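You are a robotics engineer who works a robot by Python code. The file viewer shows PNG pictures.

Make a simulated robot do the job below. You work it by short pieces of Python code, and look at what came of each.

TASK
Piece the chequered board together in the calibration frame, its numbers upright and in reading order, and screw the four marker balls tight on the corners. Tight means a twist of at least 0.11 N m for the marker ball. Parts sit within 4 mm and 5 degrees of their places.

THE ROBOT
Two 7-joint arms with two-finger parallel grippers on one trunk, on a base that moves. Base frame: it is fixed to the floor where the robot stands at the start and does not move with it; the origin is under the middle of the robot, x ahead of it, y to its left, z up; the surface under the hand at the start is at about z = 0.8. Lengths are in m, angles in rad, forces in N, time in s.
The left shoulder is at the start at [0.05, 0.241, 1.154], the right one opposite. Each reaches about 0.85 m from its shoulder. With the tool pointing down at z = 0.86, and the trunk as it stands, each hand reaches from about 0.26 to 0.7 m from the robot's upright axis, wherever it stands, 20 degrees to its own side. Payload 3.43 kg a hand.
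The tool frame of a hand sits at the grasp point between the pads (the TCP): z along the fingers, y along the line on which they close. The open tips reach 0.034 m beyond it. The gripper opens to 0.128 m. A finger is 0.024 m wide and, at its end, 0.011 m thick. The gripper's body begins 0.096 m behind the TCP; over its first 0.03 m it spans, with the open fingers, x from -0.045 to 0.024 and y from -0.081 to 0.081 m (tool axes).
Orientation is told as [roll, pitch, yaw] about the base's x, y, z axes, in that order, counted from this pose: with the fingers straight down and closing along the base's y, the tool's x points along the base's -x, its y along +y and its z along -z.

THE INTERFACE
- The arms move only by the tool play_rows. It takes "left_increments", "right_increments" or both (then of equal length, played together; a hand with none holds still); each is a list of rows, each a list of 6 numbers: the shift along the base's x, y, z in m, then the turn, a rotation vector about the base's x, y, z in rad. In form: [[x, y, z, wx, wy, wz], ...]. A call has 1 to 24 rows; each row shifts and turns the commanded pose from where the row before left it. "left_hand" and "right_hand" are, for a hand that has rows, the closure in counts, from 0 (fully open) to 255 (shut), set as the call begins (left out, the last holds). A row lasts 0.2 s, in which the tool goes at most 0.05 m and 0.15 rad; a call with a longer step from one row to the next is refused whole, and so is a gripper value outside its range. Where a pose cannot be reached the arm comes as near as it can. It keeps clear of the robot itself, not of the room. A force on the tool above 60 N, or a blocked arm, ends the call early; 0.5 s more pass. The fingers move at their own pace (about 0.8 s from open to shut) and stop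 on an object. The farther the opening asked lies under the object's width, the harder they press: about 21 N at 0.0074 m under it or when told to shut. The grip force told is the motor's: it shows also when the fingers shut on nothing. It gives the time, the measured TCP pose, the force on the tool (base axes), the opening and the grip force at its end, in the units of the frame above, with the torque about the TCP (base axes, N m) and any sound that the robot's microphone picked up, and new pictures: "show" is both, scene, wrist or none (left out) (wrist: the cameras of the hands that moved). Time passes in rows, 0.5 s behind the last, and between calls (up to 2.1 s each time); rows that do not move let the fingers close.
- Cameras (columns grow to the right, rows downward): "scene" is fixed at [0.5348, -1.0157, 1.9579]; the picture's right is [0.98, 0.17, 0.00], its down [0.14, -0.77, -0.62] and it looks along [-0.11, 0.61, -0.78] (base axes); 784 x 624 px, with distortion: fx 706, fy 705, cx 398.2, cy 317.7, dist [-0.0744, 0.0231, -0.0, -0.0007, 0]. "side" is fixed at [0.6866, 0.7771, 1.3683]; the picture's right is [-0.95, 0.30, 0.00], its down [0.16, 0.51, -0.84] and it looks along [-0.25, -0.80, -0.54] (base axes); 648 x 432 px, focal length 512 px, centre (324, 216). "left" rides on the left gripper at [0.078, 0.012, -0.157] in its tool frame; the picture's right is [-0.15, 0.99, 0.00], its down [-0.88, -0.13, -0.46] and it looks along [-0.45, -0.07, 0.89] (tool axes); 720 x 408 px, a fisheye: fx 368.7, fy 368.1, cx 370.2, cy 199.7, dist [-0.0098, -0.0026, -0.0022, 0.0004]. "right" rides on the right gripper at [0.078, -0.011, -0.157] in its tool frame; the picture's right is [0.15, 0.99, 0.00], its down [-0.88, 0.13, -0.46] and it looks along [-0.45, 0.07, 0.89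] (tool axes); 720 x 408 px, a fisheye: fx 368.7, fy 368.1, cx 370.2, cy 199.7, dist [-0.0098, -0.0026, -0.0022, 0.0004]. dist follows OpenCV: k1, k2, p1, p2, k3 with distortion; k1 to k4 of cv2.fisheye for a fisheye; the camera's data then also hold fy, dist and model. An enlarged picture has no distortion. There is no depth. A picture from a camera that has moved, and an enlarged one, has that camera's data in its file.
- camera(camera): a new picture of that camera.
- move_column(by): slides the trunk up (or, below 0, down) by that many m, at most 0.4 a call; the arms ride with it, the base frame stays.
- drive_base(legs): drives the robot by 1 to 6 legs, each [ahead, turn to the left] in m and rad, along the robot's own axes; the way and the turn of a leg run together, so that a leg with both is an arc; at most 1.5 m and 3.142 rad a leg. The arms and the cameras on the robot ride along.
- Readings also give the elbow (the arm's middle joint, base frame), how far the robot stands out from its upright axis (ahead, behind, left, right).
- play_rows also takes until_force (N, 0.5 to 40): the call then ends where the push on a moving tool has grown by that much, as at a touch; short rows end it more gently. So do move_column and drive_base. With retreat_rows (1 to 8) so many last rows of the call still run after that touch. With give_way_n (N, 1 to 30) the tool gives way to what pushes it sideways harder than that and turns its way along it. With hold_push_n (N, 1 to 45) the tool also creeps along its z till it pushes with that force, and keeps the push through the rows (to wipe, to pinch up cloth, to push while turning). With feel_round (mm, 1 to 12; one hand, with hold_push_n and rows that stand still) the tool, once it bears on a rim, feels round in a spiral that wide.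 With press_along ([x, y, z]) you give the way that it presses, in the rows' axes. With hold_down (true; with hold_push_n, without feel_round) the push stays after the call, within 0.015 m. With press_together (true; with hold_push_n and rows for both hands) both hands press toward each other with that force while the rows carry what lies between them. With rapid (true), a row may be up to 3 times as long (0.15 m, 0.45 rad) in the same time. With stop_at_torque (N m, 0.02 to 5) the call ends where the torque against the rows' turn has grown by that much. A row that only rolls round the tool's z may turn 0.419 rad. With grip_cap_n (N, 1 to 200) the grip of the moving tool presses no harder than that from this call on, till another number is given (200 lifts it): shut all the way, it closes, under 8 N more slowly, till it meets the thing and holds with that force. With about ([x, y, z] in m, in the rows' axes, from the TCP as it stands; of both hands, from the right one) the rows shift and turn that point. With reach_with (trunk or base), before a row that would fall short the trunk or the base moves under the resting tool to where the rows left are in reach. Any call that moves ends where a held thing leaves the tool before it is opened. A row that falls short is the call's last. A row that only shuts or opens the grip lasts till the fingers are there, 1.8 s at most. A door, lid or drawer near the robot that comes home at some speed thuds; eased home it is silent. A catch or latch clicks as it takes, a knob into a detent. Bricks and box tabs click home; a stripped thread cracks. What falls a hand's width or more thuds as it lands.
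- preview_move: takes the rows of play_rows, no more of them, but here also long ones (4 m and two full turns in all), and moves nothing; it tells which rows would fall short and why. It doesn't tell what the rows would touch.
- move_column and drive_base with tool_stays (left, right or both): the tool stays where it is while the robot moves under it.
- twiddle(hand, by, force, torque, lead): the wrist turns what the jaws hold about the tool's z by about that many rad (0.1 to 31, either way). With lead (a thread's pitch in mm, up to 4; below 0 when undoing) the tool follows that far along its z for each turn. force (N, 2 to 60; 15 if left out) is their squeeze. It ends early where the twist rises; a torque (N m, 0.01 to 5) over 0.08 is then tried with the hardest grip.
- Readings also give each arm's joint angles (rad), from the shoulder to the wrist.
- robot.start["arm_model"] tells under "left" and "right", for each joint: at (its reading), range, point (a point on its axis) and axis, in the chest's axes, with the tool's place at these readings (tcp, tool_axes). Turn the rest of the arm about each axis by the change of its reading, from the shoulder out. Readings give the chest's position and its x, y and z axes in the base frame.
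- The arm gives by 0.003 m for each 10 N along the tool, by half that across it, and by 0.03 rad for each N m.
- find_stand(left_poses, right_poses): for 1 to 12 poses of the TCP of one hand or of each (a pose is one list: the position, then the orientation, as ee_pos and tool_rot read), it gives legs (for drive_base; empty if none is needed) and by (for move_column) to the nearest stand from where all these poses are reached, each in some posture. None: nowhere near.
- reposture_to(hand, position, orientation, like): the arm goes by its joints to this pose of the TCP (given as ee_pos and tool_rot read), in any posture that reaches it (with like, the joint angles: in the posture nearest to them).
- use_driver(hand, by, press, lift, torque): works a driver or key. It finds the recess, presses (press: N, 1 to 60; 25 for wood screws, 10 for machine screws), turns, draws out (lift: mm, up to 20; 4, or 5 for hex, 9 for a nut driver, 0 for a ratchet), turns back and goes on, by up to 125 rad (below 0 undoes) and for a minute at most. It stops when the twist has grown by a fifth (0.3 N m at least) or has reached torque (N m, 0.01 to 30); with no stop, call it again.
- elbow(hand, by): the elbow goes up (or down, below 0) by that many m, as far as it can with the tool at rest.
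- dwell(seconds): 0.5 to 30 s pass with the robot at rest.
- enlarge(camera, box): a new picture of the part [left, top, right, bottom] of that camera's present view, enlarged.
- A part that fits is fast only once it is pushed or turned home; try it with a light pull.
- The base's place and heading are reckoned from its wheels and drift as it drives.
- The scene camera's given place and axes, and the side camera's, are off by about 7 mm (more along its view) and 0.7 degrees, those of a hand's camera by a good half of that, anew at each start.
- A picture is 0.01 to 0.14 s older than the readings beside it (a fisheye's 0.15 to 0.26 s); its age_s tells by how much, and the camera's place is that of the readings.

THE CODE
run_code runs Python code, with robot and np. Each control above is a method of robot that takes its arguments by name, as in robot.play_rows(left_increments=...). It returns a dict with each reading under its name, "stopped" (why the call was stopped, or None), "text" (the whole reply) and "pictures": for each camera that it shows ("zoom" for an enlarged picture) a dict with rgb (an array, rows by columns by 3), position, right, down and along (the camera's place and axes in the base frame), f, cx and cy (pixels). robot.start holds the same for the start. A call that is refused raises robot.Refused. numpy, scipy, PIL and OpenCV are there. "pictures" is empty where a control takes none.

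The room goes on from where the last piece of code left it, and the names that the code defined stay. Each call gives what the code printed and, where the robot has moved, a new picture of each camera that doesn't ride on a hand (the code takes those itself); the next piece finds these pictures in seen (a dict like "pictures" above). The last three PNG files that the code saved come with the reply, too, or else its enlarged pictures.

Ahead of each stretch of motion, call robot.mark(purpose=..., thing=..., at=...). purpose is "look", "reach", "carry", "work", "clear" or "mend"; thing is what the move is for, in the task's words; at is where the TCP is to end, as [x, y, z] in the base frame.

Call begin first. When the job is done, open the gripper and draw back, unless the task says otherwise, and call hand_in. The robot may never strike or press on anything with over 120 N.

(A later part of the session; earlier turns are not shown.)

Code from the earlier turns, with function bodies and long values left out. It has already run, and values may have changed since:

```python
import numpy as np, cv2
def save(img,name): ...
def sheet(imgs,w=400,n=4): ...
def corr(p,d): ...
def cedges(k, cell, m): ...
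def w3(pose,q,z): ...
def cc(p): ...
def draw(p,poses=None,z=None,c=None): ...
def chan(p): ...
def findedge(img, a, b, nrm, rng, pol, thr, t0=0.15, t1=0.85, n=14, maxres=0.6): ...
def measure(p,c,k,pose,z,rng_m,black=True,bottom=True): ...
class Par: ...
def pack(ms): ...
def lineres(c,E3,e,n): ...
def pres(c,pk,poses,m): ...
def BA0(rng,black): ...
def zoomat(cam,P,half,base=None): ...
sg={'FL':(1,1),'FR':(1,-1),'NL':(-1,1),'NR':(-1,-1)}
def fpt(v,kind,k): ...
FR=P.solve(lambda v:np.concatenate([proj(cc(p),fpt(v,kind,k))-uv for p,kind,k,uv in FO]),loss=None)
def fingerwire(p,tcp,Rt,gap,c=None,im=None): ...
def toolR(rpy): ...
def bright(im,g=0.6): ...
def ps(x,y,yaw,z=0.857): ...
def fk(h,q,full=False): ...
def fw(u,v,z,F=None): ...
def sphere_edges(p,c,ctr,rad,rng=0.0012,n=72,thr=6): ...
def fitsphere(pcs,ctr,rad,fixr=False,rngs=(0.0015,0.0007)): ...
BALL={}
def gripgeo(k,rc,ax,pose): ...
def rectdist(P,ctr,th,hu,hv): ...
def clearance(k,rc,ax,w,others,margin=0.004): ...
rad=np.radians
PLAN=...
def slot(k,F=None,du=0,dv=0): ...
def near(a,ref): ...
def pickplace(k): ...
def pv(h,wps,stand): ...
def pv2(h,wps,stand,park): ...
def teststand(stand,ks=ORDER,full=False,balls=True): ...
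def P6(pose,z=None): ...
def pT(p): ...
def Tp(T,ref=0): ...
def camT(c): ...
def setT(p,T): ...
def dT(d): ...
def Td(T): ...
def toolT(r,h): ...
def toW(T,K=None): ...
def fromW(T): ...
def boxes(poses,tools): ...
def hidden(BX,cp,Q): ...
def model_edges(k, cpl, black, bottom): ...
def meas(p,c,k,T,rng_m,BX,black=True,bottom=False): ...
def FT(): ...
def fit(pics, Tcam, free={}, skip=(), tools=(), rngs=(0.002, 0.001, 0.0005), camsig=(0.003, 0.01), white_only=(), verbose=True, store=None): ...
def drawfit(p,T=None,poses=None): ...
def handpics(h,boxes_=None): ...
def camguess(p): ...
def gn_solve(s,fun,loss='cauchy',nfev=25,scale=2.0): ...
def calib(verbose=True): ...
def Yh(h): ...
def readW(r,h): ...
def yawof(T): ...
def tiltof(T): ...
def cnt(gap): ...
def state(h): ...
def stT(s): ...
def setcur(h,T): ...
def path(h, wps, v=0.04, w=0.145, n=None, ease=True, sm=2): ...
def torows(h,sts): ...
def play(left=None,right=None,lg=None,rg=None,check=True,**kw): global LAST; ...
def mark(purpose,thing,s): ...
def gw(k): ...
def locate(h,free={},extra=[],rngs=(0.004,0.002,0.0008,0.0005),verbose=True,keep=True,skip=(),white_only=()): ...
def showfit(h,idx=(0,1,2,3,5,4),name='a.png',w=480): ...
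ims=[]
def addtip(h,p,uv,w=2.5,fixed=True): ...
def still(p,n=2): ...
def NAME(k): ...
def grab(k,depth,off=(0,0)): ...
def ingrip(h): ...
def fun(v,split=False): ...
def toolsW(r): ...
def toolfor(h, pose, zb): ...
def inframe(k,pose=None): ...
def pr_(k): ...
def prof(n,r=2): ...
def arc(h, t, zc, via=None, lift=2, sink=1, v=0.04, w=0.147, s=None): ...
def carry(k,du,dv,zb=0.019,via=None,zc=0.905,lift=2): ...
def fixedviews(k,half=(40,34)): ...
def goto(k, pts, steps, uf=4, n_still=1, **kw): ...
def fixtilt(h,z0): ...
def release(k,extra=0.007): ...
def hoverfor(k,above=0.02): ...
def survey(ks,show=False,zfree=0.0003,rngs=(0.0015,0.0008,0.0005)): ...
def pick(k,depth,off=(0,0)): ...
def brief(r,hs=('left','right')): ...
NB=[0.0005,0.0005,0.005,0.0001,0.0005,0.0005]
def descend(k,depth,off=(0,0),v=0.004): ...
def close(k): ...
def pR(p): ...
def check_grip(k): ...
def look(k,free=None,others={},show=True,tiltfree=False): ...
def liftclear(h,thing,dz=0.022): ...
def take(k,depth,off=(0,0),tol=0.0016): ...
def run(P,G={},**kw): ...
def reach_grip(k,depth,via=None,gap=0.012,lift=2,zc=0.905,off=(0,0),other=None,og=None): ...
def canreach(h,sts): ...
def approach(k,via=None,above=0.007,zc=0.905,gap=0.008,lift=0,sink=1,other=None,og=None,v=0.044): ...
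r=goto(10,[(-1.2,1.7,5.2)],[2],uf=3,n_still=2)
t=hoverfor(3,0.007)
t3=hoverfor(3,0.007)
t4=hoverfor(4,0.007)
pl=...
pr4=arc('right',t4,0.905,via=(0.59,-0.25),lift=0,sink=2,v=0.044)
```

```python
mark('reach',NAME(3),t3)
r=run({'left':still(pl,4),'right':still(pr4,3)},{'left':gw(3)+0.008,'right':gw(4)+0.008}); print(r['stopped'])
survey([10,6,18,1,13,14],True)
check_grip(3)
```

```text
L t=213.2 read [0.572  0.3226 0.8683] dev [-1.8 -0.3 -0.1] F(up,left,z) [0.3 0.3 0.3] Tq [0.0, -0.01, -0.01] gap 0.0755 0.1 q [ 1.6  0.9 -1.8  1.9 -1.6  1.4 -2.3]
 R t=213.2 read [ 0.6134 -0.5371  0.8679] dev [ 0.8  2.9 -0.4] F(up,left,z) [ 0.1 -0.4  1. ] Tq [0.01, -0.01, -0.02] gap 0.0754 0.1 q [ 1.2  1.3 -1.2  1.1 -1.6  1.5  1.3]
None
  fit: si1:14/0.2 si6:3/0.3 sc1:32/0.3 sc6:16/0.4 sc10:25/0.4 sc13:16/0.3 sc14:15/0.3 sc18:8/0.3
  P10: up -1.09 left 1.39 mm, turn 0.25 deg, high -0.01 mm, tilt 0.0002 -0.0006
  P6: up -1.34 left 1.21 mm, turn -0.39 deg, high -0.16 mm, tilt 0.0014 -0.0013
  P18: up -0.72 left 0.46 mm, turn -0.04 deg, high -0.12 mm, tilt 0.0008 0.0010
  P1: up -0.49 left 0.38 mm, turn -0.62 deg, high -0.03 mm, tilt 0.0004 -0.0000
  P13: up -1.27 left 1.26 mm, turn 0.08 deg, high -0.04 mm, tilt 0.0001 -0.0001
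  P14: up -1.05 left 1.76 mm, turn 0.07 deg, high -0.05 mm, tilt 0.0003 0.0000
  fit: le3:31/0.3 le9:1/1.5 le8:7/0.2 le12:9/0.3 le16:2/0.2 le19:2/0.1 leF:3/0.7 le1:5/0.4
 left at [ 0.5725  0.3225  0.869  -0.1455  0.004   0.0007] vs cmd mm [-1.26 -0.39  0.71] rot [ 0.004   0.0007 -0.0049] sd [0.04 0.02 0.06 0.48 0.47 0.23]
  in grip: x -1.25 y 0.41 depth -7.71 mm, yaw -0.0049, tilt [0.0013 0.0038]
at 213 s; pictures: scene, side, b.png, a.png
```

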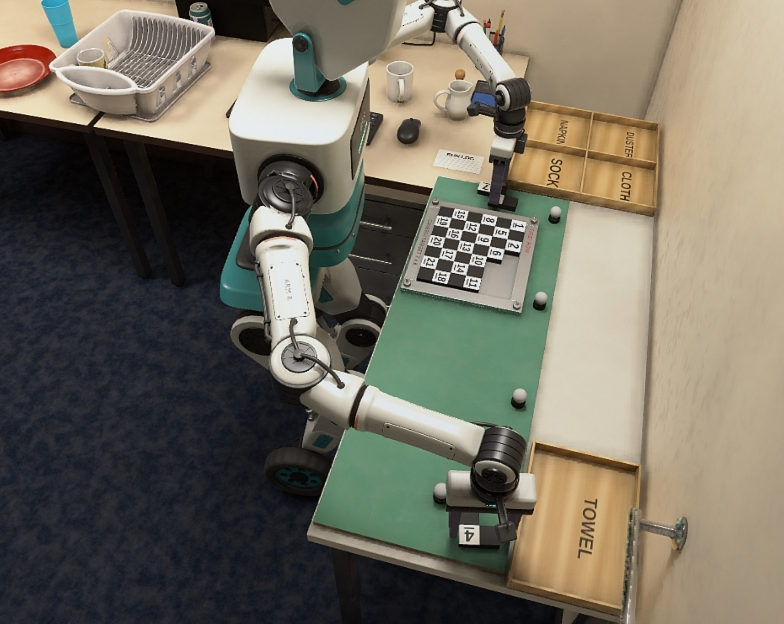

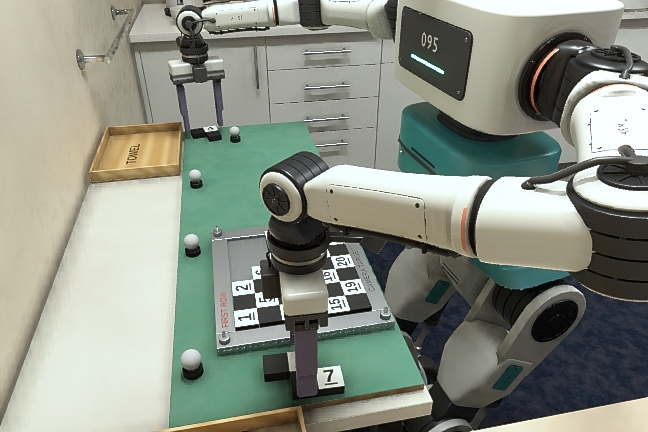

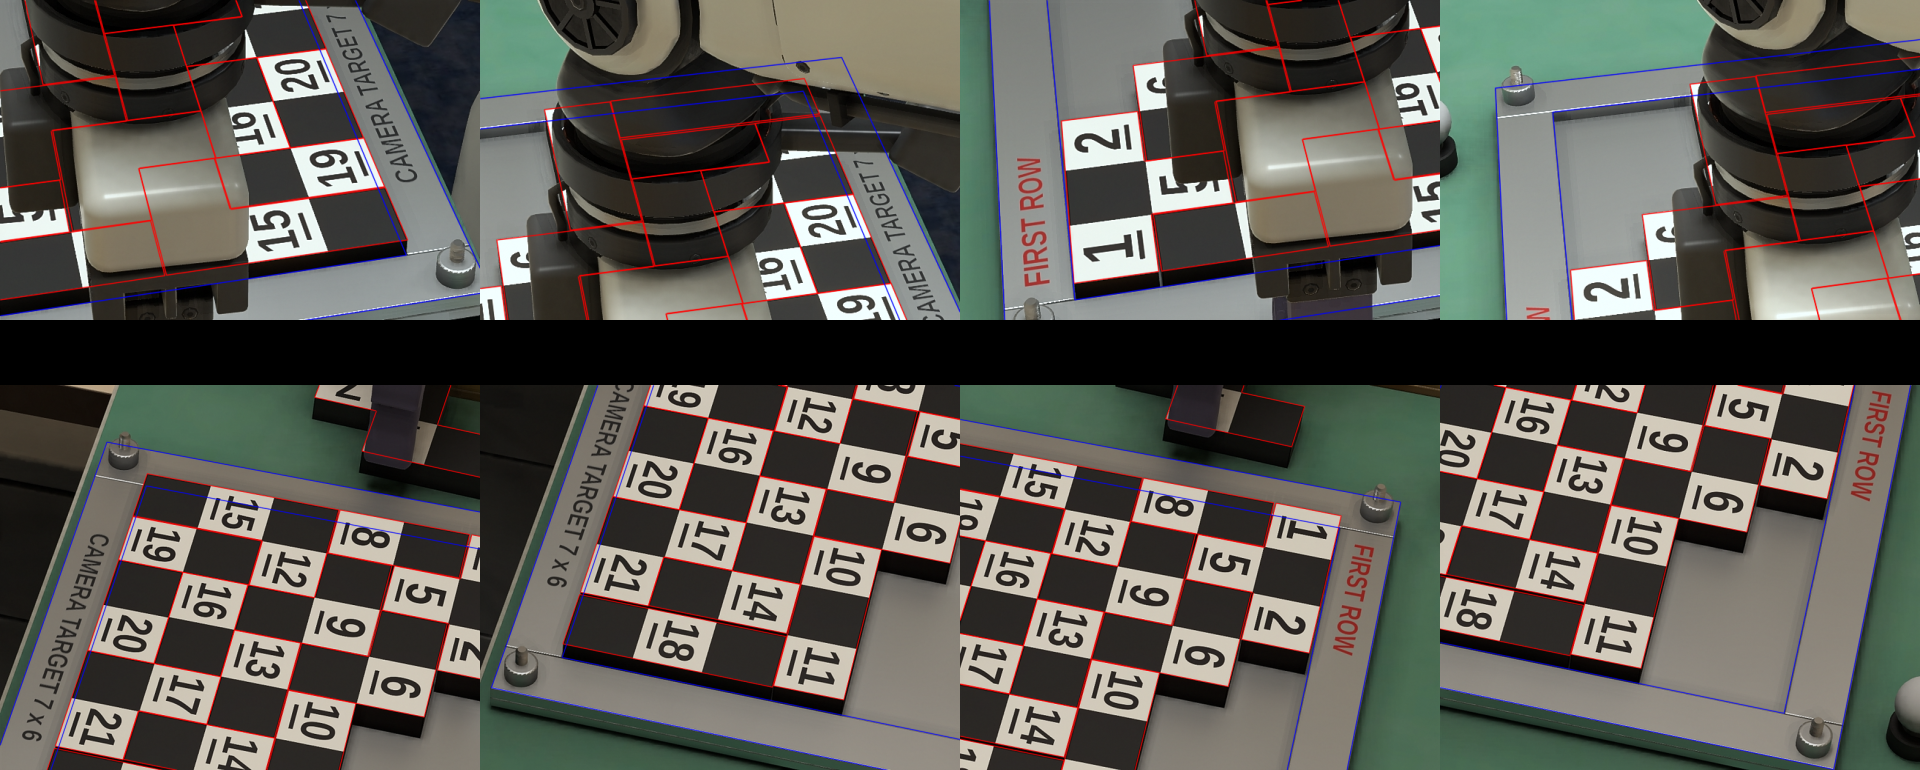

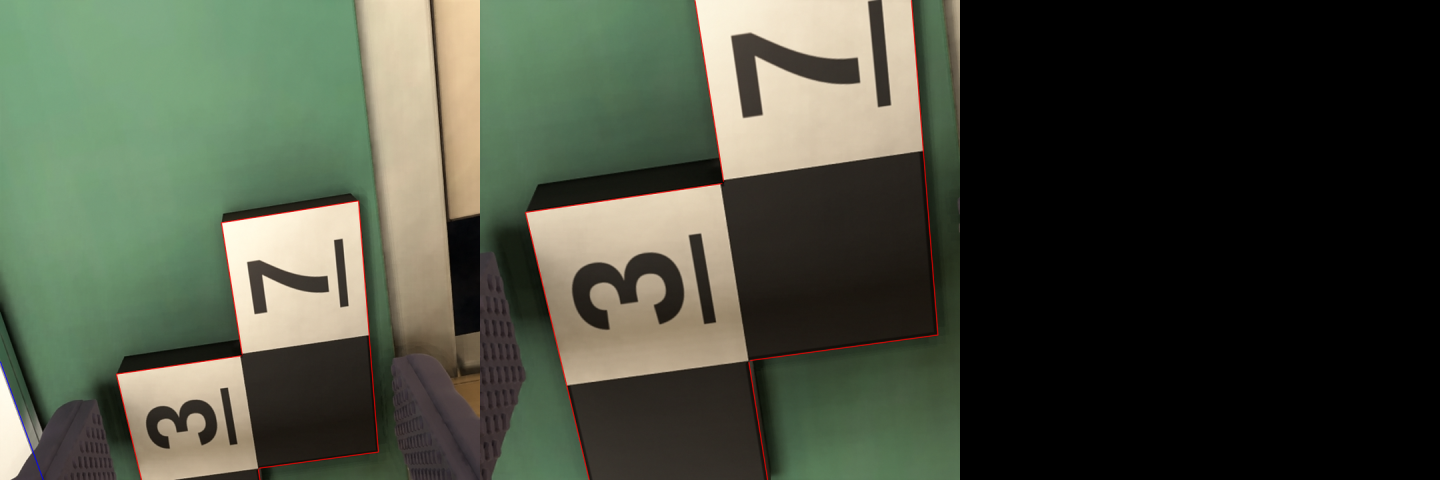

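```python
ok=take(3,0.0038,tol=0.0012); print(ok)
```

```text
L t=214.4 read [0.5738 0.3234 0.8572] dev [ 0.   0.5 -0.3] F(up,left,z) [ 1.8 -1.   0. ] Tq [0.02, -0.05, -0.01] gap 0.0755 0.0 q [ 1.6  0.9 -1.8  1.9 -1.6  1.4 -2.3]
 left at [ 0.5742  0.324   0.858  -0.1358  0.0046  0.0006] vs cmd mm [0.47 1.11 0.46] rot [0.0026 0.0003 0.0048] sd [0.04 0.02 0.06 0.51 0.48 0.25]
  in grip: x 0.28 y -1.30 depth 3.35 mm, yaw 0.0048, tilt [0.0013 0.0045]
 L t=215.6 read [0.5738 0.3236 0.8571] dev [-0.4 -0.4 -0.9] F(up,left,z) [-0.   0.4  0.6] Tq [0.0, -0.01, 0.01] gap 0.0668 19.2 q [ 1.6  0.9 -1.8  1.9 -1.6  1.4 -2.3]
  fit: le9:1/1.3 le8:6/0.2 le12:8/0.3 le19:2/0.1 leF:1/0.7 le3:23/0.3 le1:4/0.4 si3:5/0.2 sc3:4/0.2
 left at [ 0.5742  0.3241  0.858  -0.1359  0.0054 -0.0007] vs cmd mm [-0.02  0.1   0.02] rot [ 0.0008 -0.0013 -0.0001] sd [0.05 0.04 0.07 0.52 0.51 0.32]
  in grip: x 0.31 y 0.02 depth 3.28 mm, yaw 0.0034, tilt [-0.0003  0.0017]
True
at 216 s; pictures: scene, side, 1264_zoom.png, 1265_zoom.png, 1266_zoom.png
```

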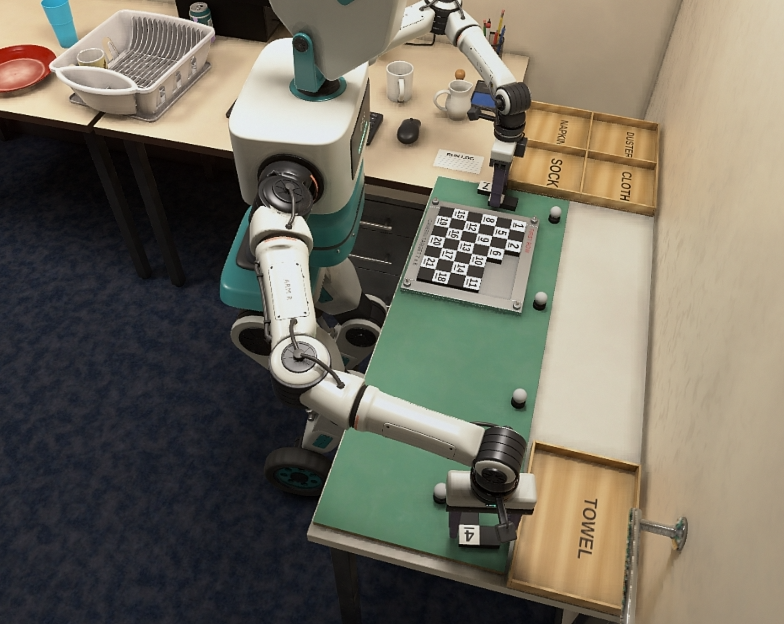

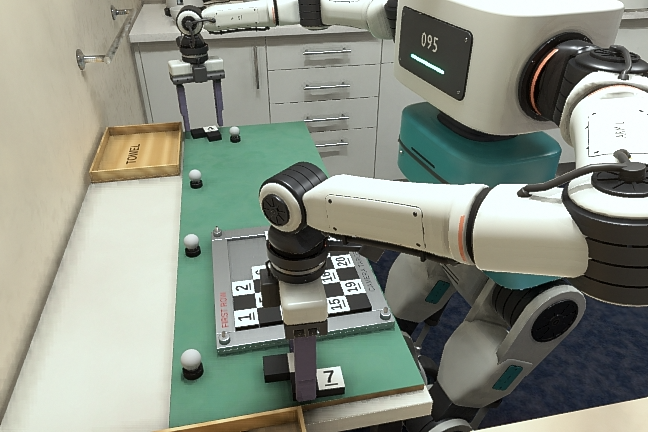

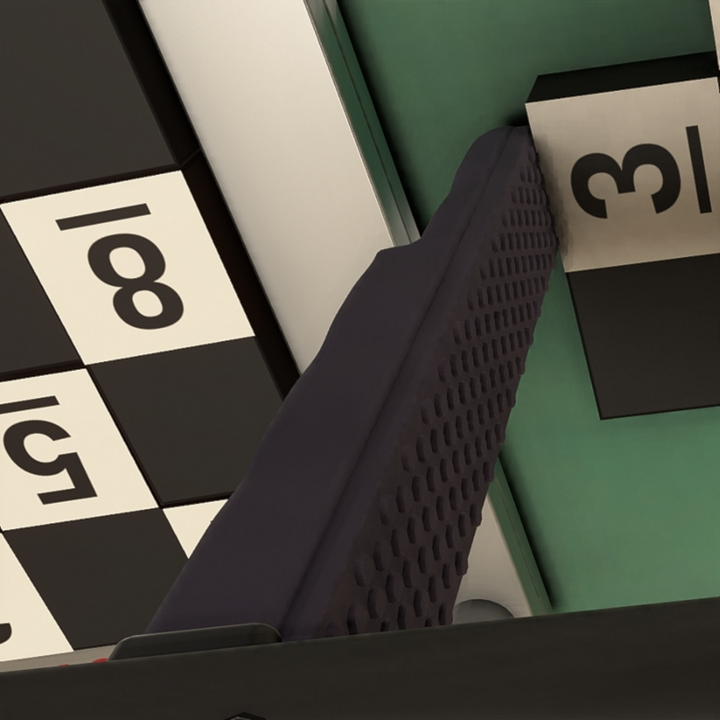

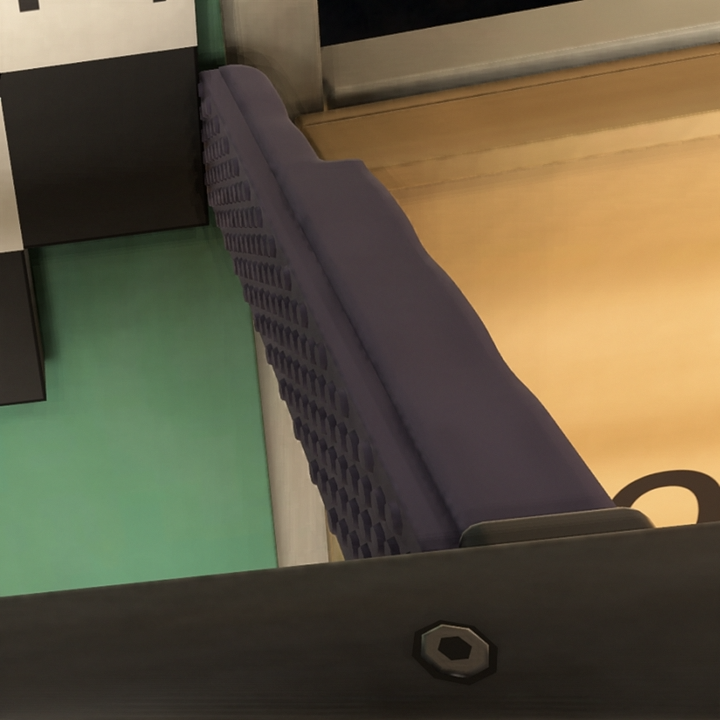

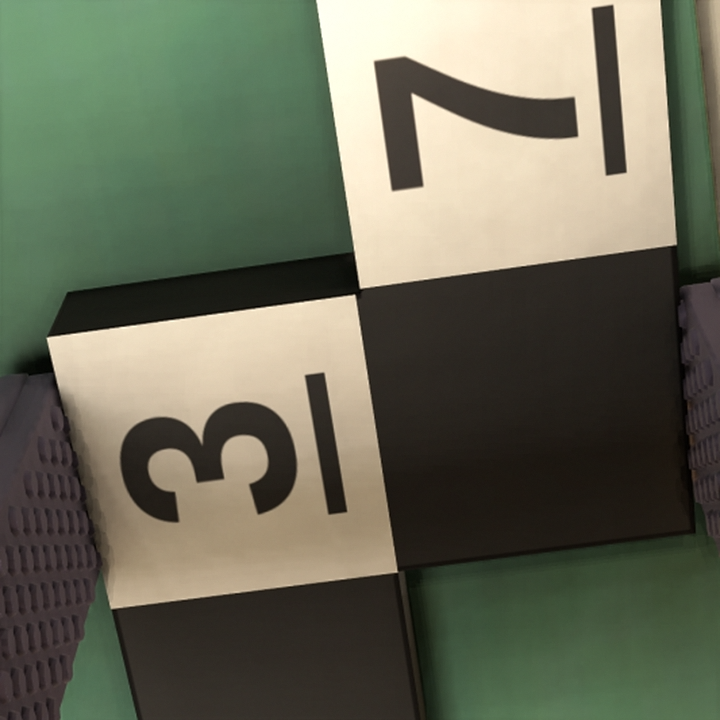

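```python
r=run({'left':still(carry(3,0.0012,-0.0012,zb=0.019),2)}); print(r['stopped'])
look(3,others={1:NB,6:NB,10:NB},tiltfree=True)
```

```text
L t=219.7 read [0.6023 0.0753 0.8846] dev [ 1.4  1.  -0.5] F(up,left,z) [-0.5  0.2  0.1] Tq [0.04, 0.0, 0.01] gap 0.0668 19.9 q [ 1.6  0.2 -1.8  1.5 -1.5  1.4 -0.4]
None
  fit: leF:10/0.4 le3:23/0.3 le10:12/0.2 le13:5/0.5 le14:4/0.9 le17:10/0.4 le18:4/0.2 le20:3/0.3 le1:6/0.4 le6:4/0.1 le9:1/0.8 le16:4/0.3 le19:1/0.1 si1:7/0.3 si3:8/0.6 si6:4/0.6 si10:6/0.1 sc1:8/0.2 sc3:8/0.7 sc6:2/0.2 sc10:8/0.3
 left at [ 0.6017  0.0747  0.8845  1.4856 -0.0013 -0.0038] vs cmd mm [ 0.83  0.46 -0.6 ] rot [-0.0017 -0.0055  0.0007] sd [0.04 0.03 0.05 0.37 0.44 0.21]
  seen tilt in grip [-0.0037  0.0068] assumed [-0.0003  0.0017]
  in grip: x 0.33 y 0.03 depth 3.39 mm, yaw 0.0036, tilt [-0.0037  0.0068]
  P3: up 2.14 left -0.72 mm, turn 0.03 deg, high 18.51 mm, tilt -0.0055 -0.0103
  P1: up -0.56 left 0.48 mm, turn -0.59 deg, high 0.00 mm, tilt 0.0003 -0.0001
  P6: up -1.40 left 1.20 mm, turn -0.34 deg, high -0.07 mm, tilt 0.0015 -0.0013
  P10: up -1.12 left 1.53 mm, turn 0.30 deg, high 0.01 mm, tilt 0.0001 -0.0006
at 220 s; pictures: scene, side, a.png
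```

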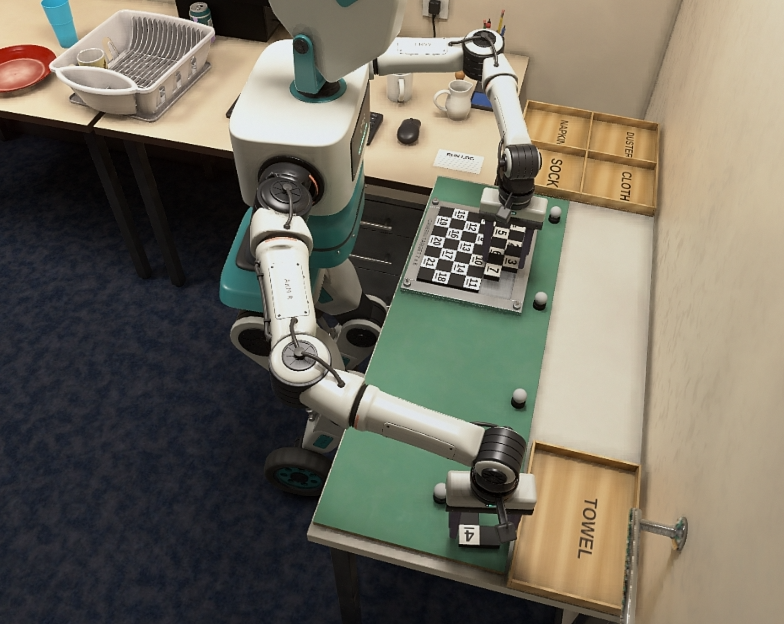

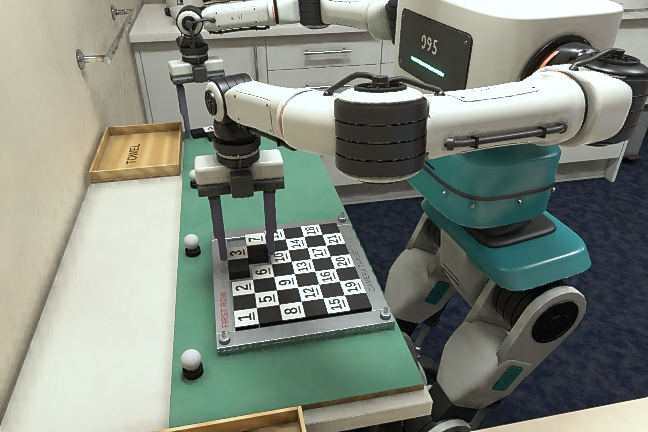

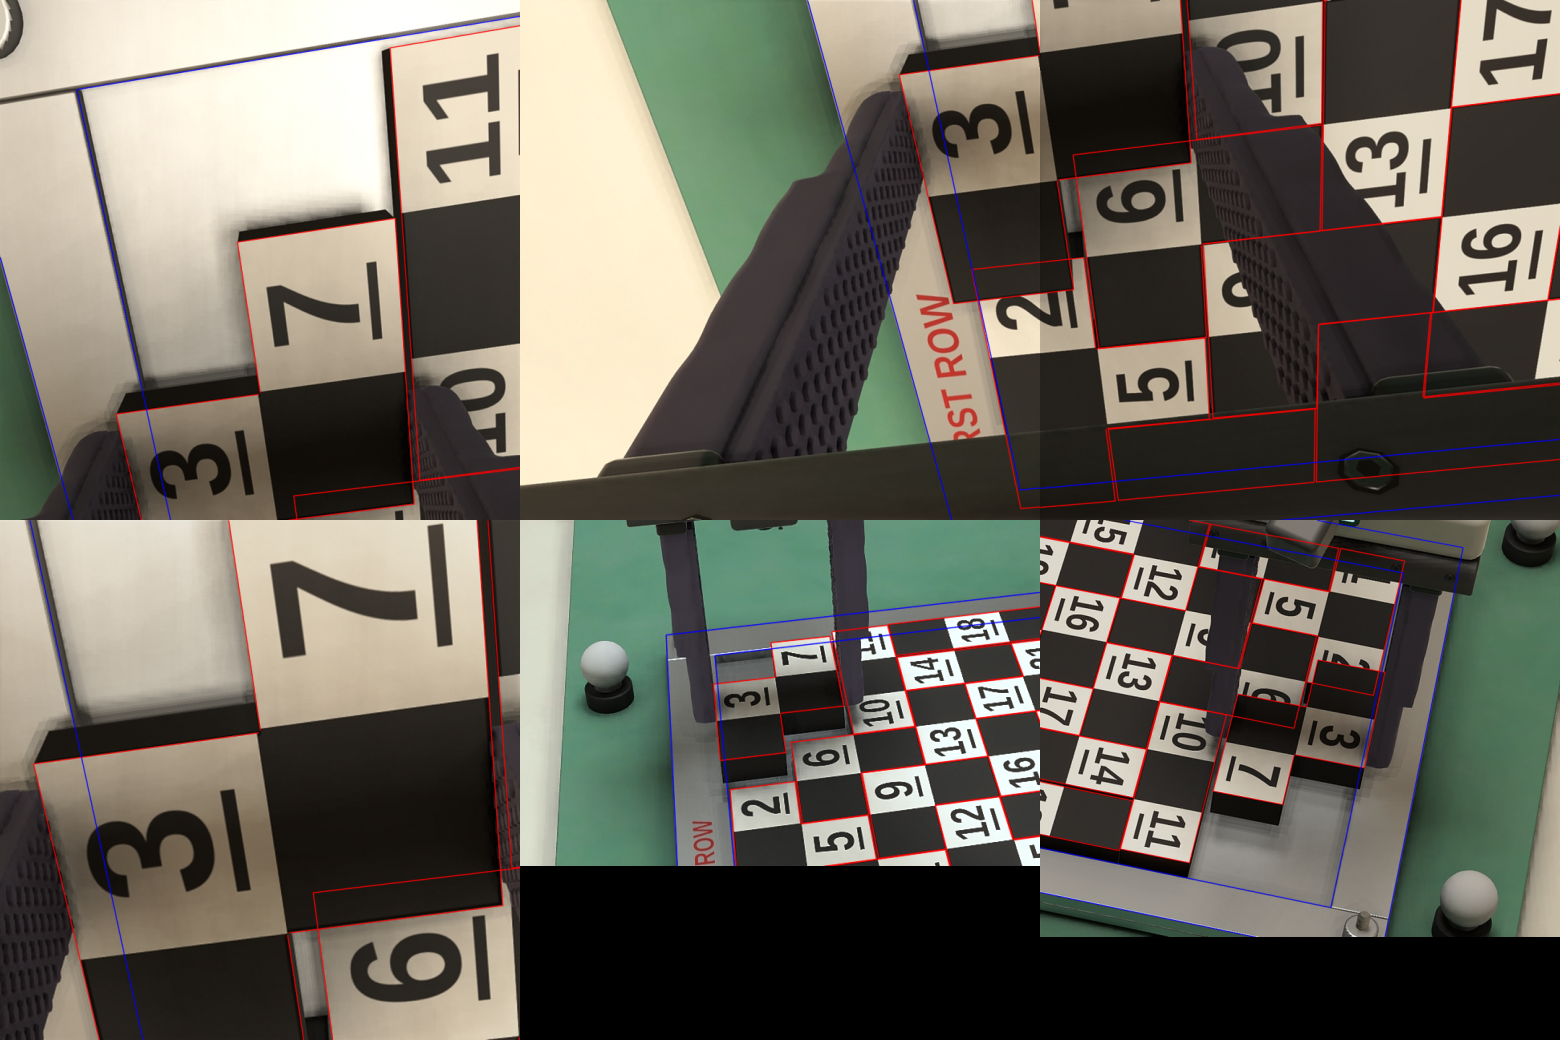

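```python
r=goto(3,[(0.6,-0.5,12.5),(-0.9,0.7,8.5)],[3,3],uf=3,n_still=2); print(r['stopped'])
look(3,others={1:NB,6:NB,10:NB},tiltfree=True)
```

```text
L t=221.5 read [0.5995 0.0742 0.8754] dev [ 0.3 -2.1  0.9] F(up,left,z) [ 1.   0.1 -1.8] Tq [-0.01, -0.05, 0.01] gap 0.0668 20.1 q [ 1.6  0.2 -1.8  1.5 -1.5  1.4 -0.4]
None
  fit: leF:7/0.4 le3:23/0.3 le10:12/0.3 le13:5/0.3 le14:4/0.8 le17:10/0.3 le18:4/0.2 le20:3/0.3 le1:4/0.2 le6:5/0.6 le9:1/0.8 le16:3/0.5 si1:9/0.2 si3:7/0.5 si6:4/0.2 si10:5/0.1 sc1:5/0.2 sc3:10/0.4 sc6:2/0.0 sc10:7/0.1
 left at [0.5986 0.0747 0.8749 1.4849 0.0071 0.0068] vs cmd mm [-0.58 -1.52  0.37] rot [ 0.0028  0.0003 -0.0002] sd [0.04 0.03 0.05 0.39 0.47 0.23]
  seen tilt in grip [-0.0035  0.0067] assumed [-0.0037  0.0068]
  in grip: x 0.33 y 0.03 depth 3.37 mm, yaw 0.0034, tilt [-0.0037  0.0068]
  P3: up -1.36 left -0.77 mm, turn -0.00 deg, high 8.85 mm, tilt 0.0028 0.0003
  P1: up -0.56 left 0.39 mm, turn -0.61 deg, high 0.01 mm, tilt 0.0003 -0.0001
  P6: up -1.36 left 1.06 mm, turn -0.22 deg, high -0.01 mm, tilt 0.0014 -0.0012
  P10: up -1.13 left 1.49 mm, turn 0.27 deg, high -0.01 mm, tilt 0.0001 -0.0006
at 222 s; pictures: scene, side, a.png
```

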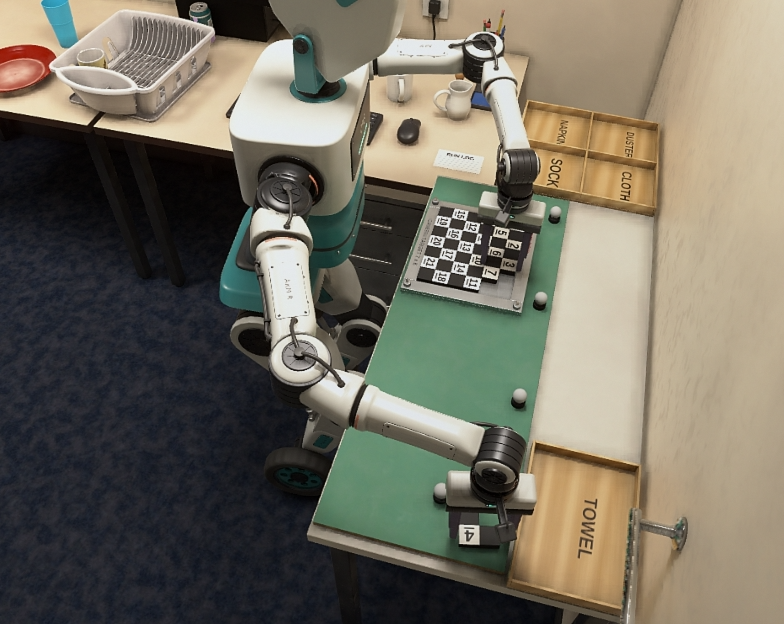

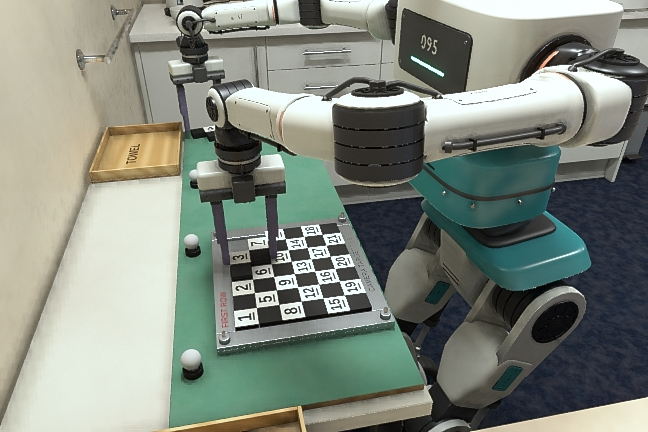

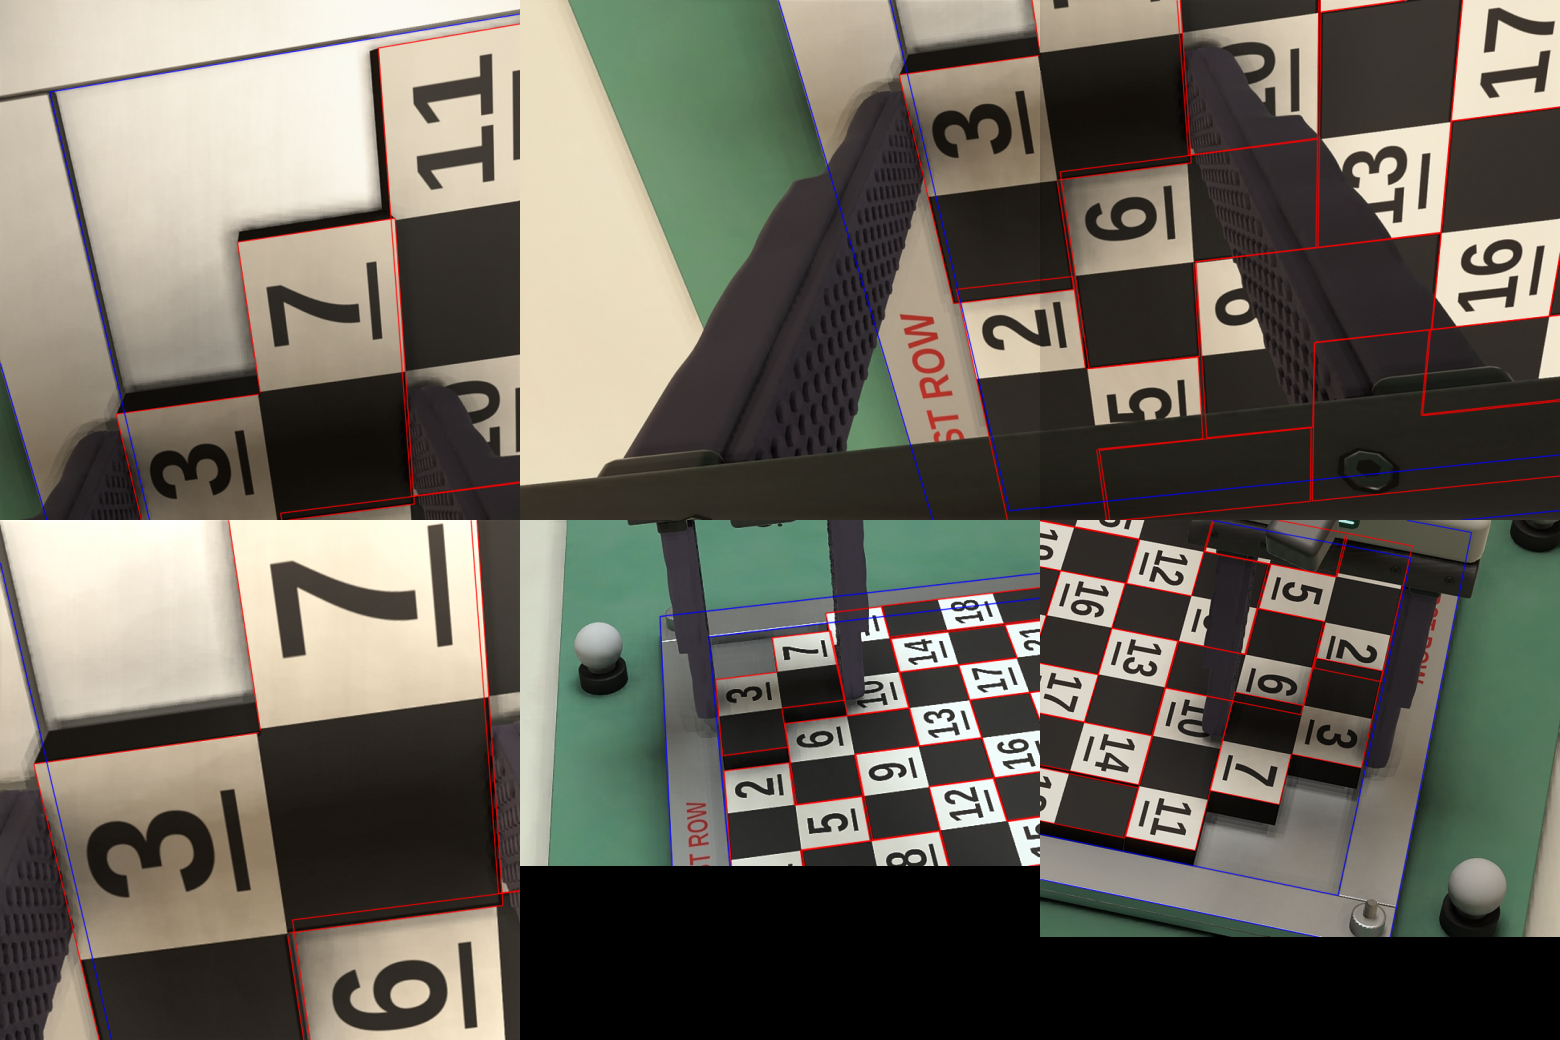

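```python
r=goto(3,[(-1.1,1.0,4.2)],[3],uf=3,n_still=2); print(r['stopped'])
look(3,others={1:NB,6:NB,10:NB},tiltfree=True)
```

```text
L t=222.7 read [0.599  0.0775 0.871 ] dev [0.  0.9 0.8] F(up,left,z) [ 0.8 -2.  -0.5] Tq [-0.05, 0.01, -0.01] gap 0.0668 19.5 q [ 1.6  0.2 -1.8  1.5 -1.5  1.4 -0.4]
None
  fit: leF:6/0.4 le3:23/0.3 le10:10/0.2 le13:4/0.5 le14:4/0.9 le17:10/0.2 le18:4/0.2 le20:3/0.3 le1:2/0.2 le6:5/0.4 le9:1/0.7 le16:2/0.4 si1:9/0.3 si3:6/0.5 si6:4/0.3 si10:5/0.2 sc1:5/0.2 sc3:9/0.3 sc6:2/0.5 sc10:7/0.5
 left at [0.599  0.0767 0.8705 1.4838 0.004  0.0064] vs cmd mm [0.03 0.15 0.28] rot [-0.0003 -0.0001 -0.0012] sd [0.04 0.03 0.05 0.41 0.58 0.24]
  seen tilt in grip [-0.0031  0.0067] assumed [-0.0037  0.0068]
  in grip: x 0.32 y 0.03 depth 3.36 mm, yaw 0.0035, tilt [-0.0037  0.0068]
  P3: up -1.08 left 1.15 mm, turn -0.07 deg, high 4.46 mm, tilt -0.0003 -0.0001
  P1: up -0.33 left 0.57 mm, turn -0.14 deg, high 0.02 mm, tilt 0.0002 -0.0001
  P6: up -1.42 left 1.15 mm, turn -0.27 deg, high -0.01 mm, tilt 0.0014 -0.0013
  P10: up -1.12 left 1.52 mm, turn 0.29 deg, high 0.04 mm, tilt -0.0000 -0.0005
at 223 s; pictures: scene, side, a.png
```

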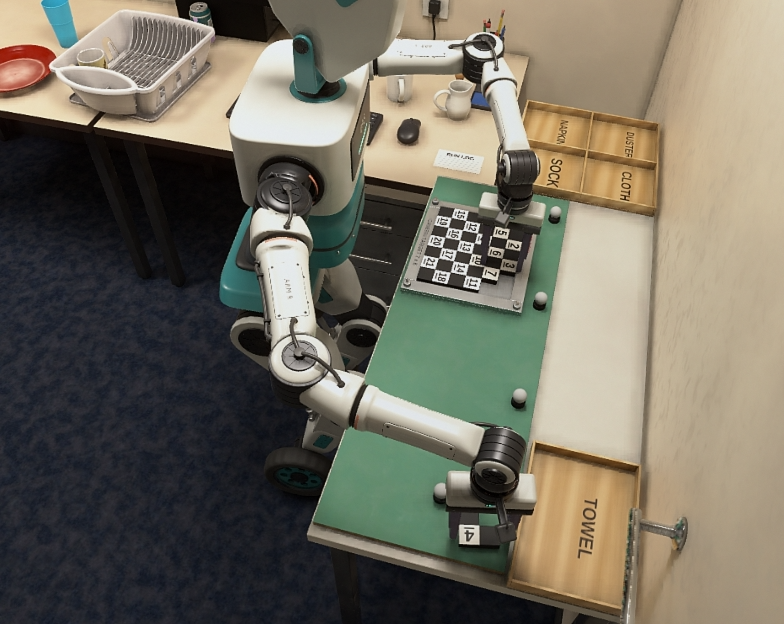

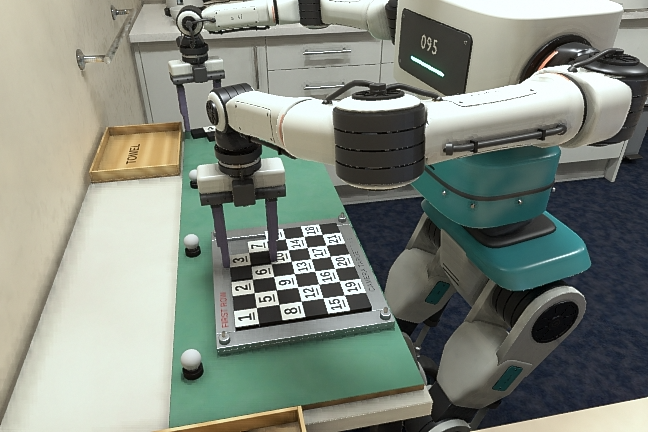

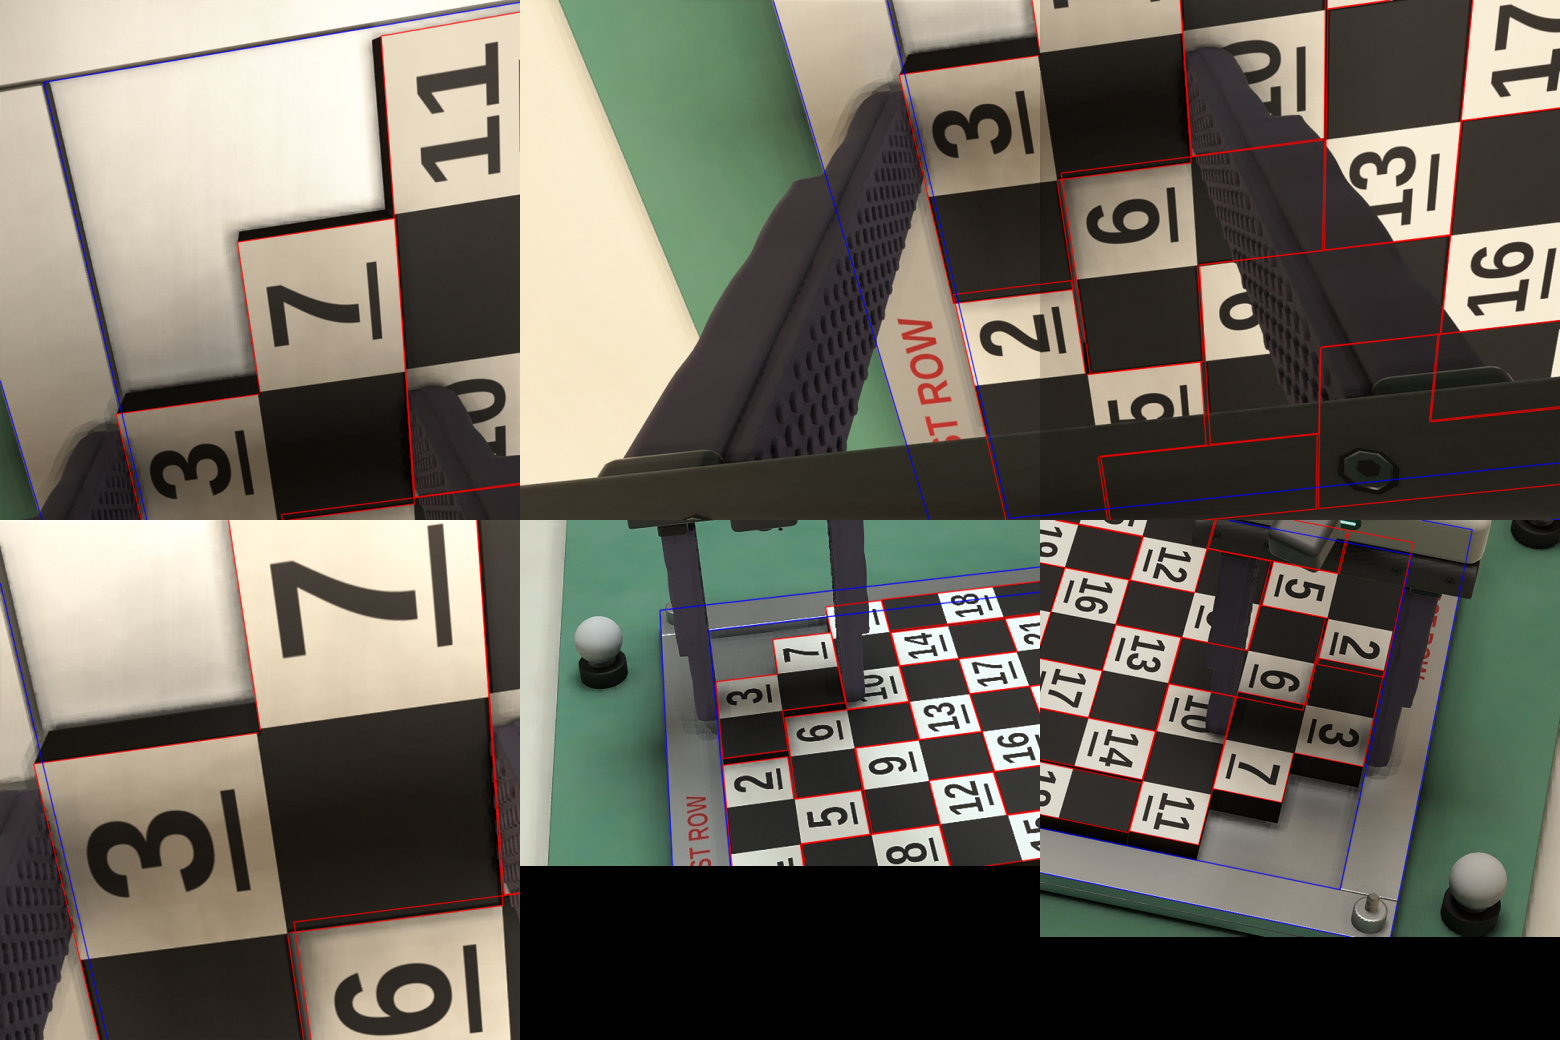

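```python
release(3); liftclear('left',NAME(3))
check_grip(4)
ims=[zoomat('side',BALL['A']-[0,0,0.008],24)['rgb'],zoomat('side',fpt(FR,'stud',0)-[0,0,0.006],24)['rgb'],zoomat('side',BALL['B']-[0,0,0.008],20)['rgb'],zoomat('scene',BALL['C']-[0,0,0.008],20)['rgb']]
save(sheet(ims,800,2),'b.png'); print(BALL,[fpt(FR,'stud',k) for k in range(4)])
```

```text
L t=223.8 read [0.5981 0.0774 0.871 ] dev [-0.9  0.7  0.5] F(up,left,z) [ 0.7 -0.7  0.9] Tq [0.02, 0.02, 0.01] gap 0.0747 0.0 q [ 1.6  0.2 -1.8  1.5 -1.5  1.4 -0.4]
 L t=224.7 read [0.5991 0.0763 0.8912] dev [ 0.1 -0.4 -1.3] F(up,left,z) [-0.1 -0.3 -0.3] Tq [-0.01, 0.0, 0.03] gap 0.0747 0.1 q [ 1.6  0.2 -1.7  1.5 -1.5  1.4 -0.4]
  fit: ri4:21/0.3
 right at [ 0.6115 -0.5391  0.8678 -4.5871  0.0009 -0.0023] vs cmd mm [-1.02  0.87 -0.54] rot [ 0.0009 -0.0023  0.0032] sd [0.06 0.06 0.1  1.16 1.1  0.73]
  in grip: x 1.02 y -0.81 depth -6.46 mm, yaw 0.0032, tilt [-0.0007 -0.0024]
Traceback (most recent call last):
  File "code87", line 3, in <module>
    ims=[zoomat('side',BALL['A']-[0,0,0.008],24)['rgb'],zoomat('side',fpt(FR,'stud',0)-[0,0,0.006],24)['rgb'],zoomat('side',BALL['B']-[0,0,0.008],20)['rgb'],zoomat('scene',BALL['C']-[0,0,0.008],20)['rgb']]
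                                                                      ~~~^^^^^^^^^^^^^
  File "code9", line 14, in fpt
    return w3(v['F'],ab*np.array(sg[k]),z)
                                 ~~^^^
KeyError: 0
at 225 s; pictures: scene, side, a.png
```

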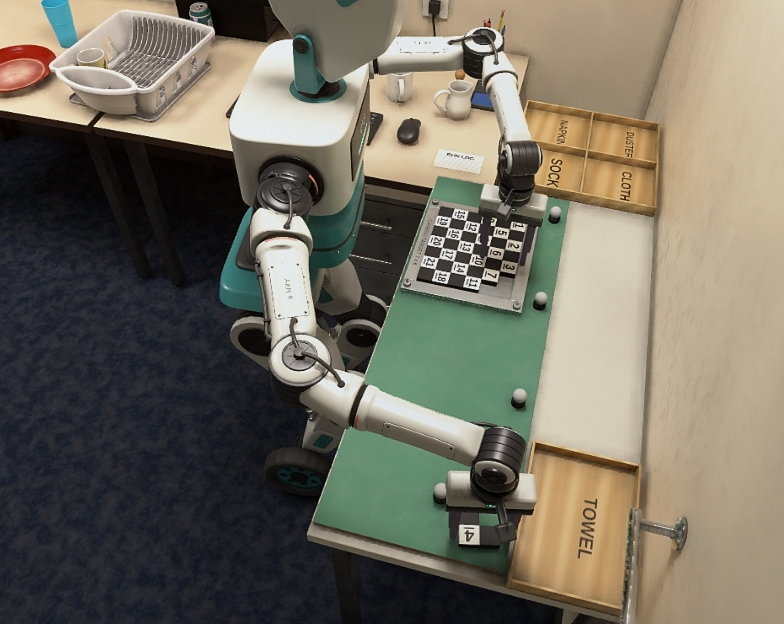

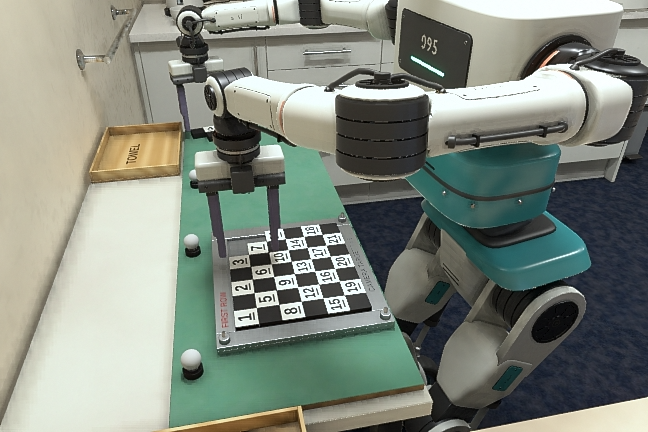

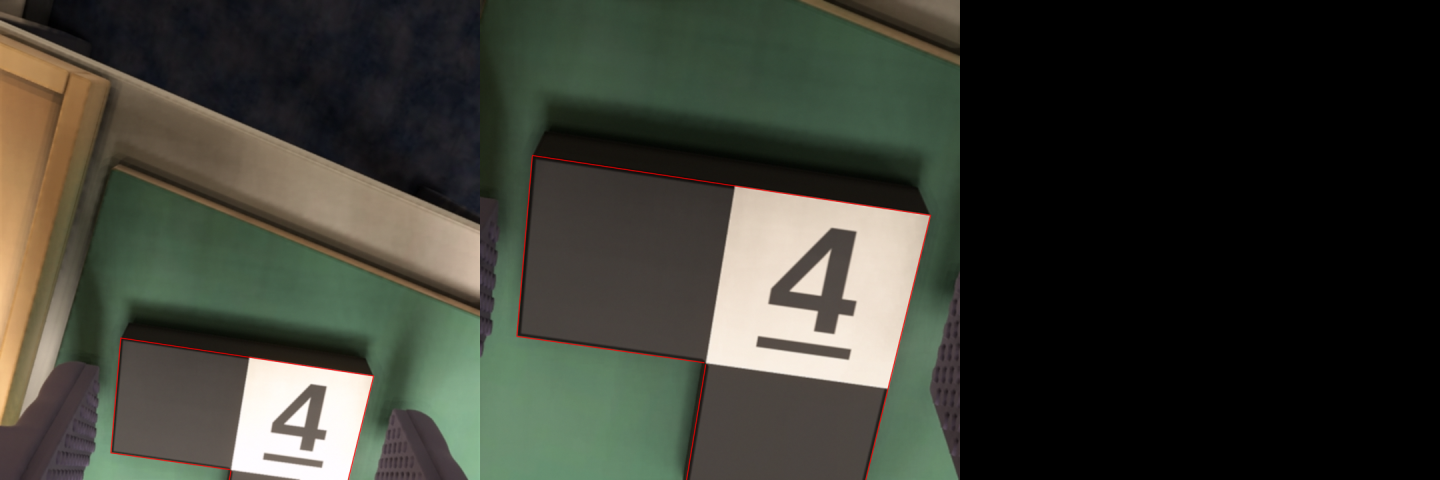

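```python
print(sg)
ims=[zoomat('side',BALL['A']-[0,0,0.008],24)['rgb'],zoomat('side',fpt(FR,'stud','FL')-[0,0,0.006],24)['rgb'],zoomat('side',BALL['B']-[0,0,0.008],20)['rgb'],zoomat('scene',BALL['C']-[0,0,0.008],20)['rgb']]
save(sheet(ims,800,2),'b.png'); print(BALL,{k:fpt(FR,'stud',k) for k in sg})
survey([3,1,6,10])
for j in robot.start['arm_model']['left']['joints'] if 'joints' in robot.start['arm_model']['left'] else []: print(j['range'])
print(robot.start['arm_model']['left'].keys() if hasattr(robot.start['arm_model']['left'],'keys') else None)
```

```text
{'FL': (1, 1), 'FR': (1, -1), 'NL': (-1, 1), 'NR': (-1, -1)}
{'A': array([0.71333143, 0.27123895, 0.83825335]), 'B': array([ 0.6895301 , -0.0058907 ,  0.83825081]), 'C': array([ 0.6601721 , -0.25888217,  0.83825465]), 'D': array([ 0.53981766, -0.47699874,  0.83826748])} {'FL': array([0.66519253, 0.24014642, 0.84500606]), 'FR': array([ 0.64096335, -0.03055557,  0.84500606]), 'NL': array([0.42844442, 0.26133656, 0.84500606]), 'NR': array([ 0.40421524, -0.00936543,  0.84500606])}
  fit: si1:21/0.2 si3:18/0.2 si6:15/0.1 si10:16/0.1 sc1:29/0.3 sc3:23/0.5 sc6:16/0.4 sc10:25/0.4
  P3: up -0.33 left 0.33 mm, turn -0.19 deg, high -0.05 mm, tilt 0.0007 0.0003
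  P1: up -0.23 left 0.48 mm, turn -0.02 deg, high -0.02 mm, tilt 0.0002 -0.0001
  P6: up -1.33 left 1.04 mm, turn -0.33 deg, high -0.03 mm, tilt 0.0007 -0.0006
  P10: up -1.11 left 1.45 mm, turn 0.27 deg, high -0.07 mm, tilt 0.0003 -0.0007
dict_keys(['at', 'range', 'point', 'axis', 'slides', 'tcp', 'tool_axes'])
at 225 s; pictures: b.png
```

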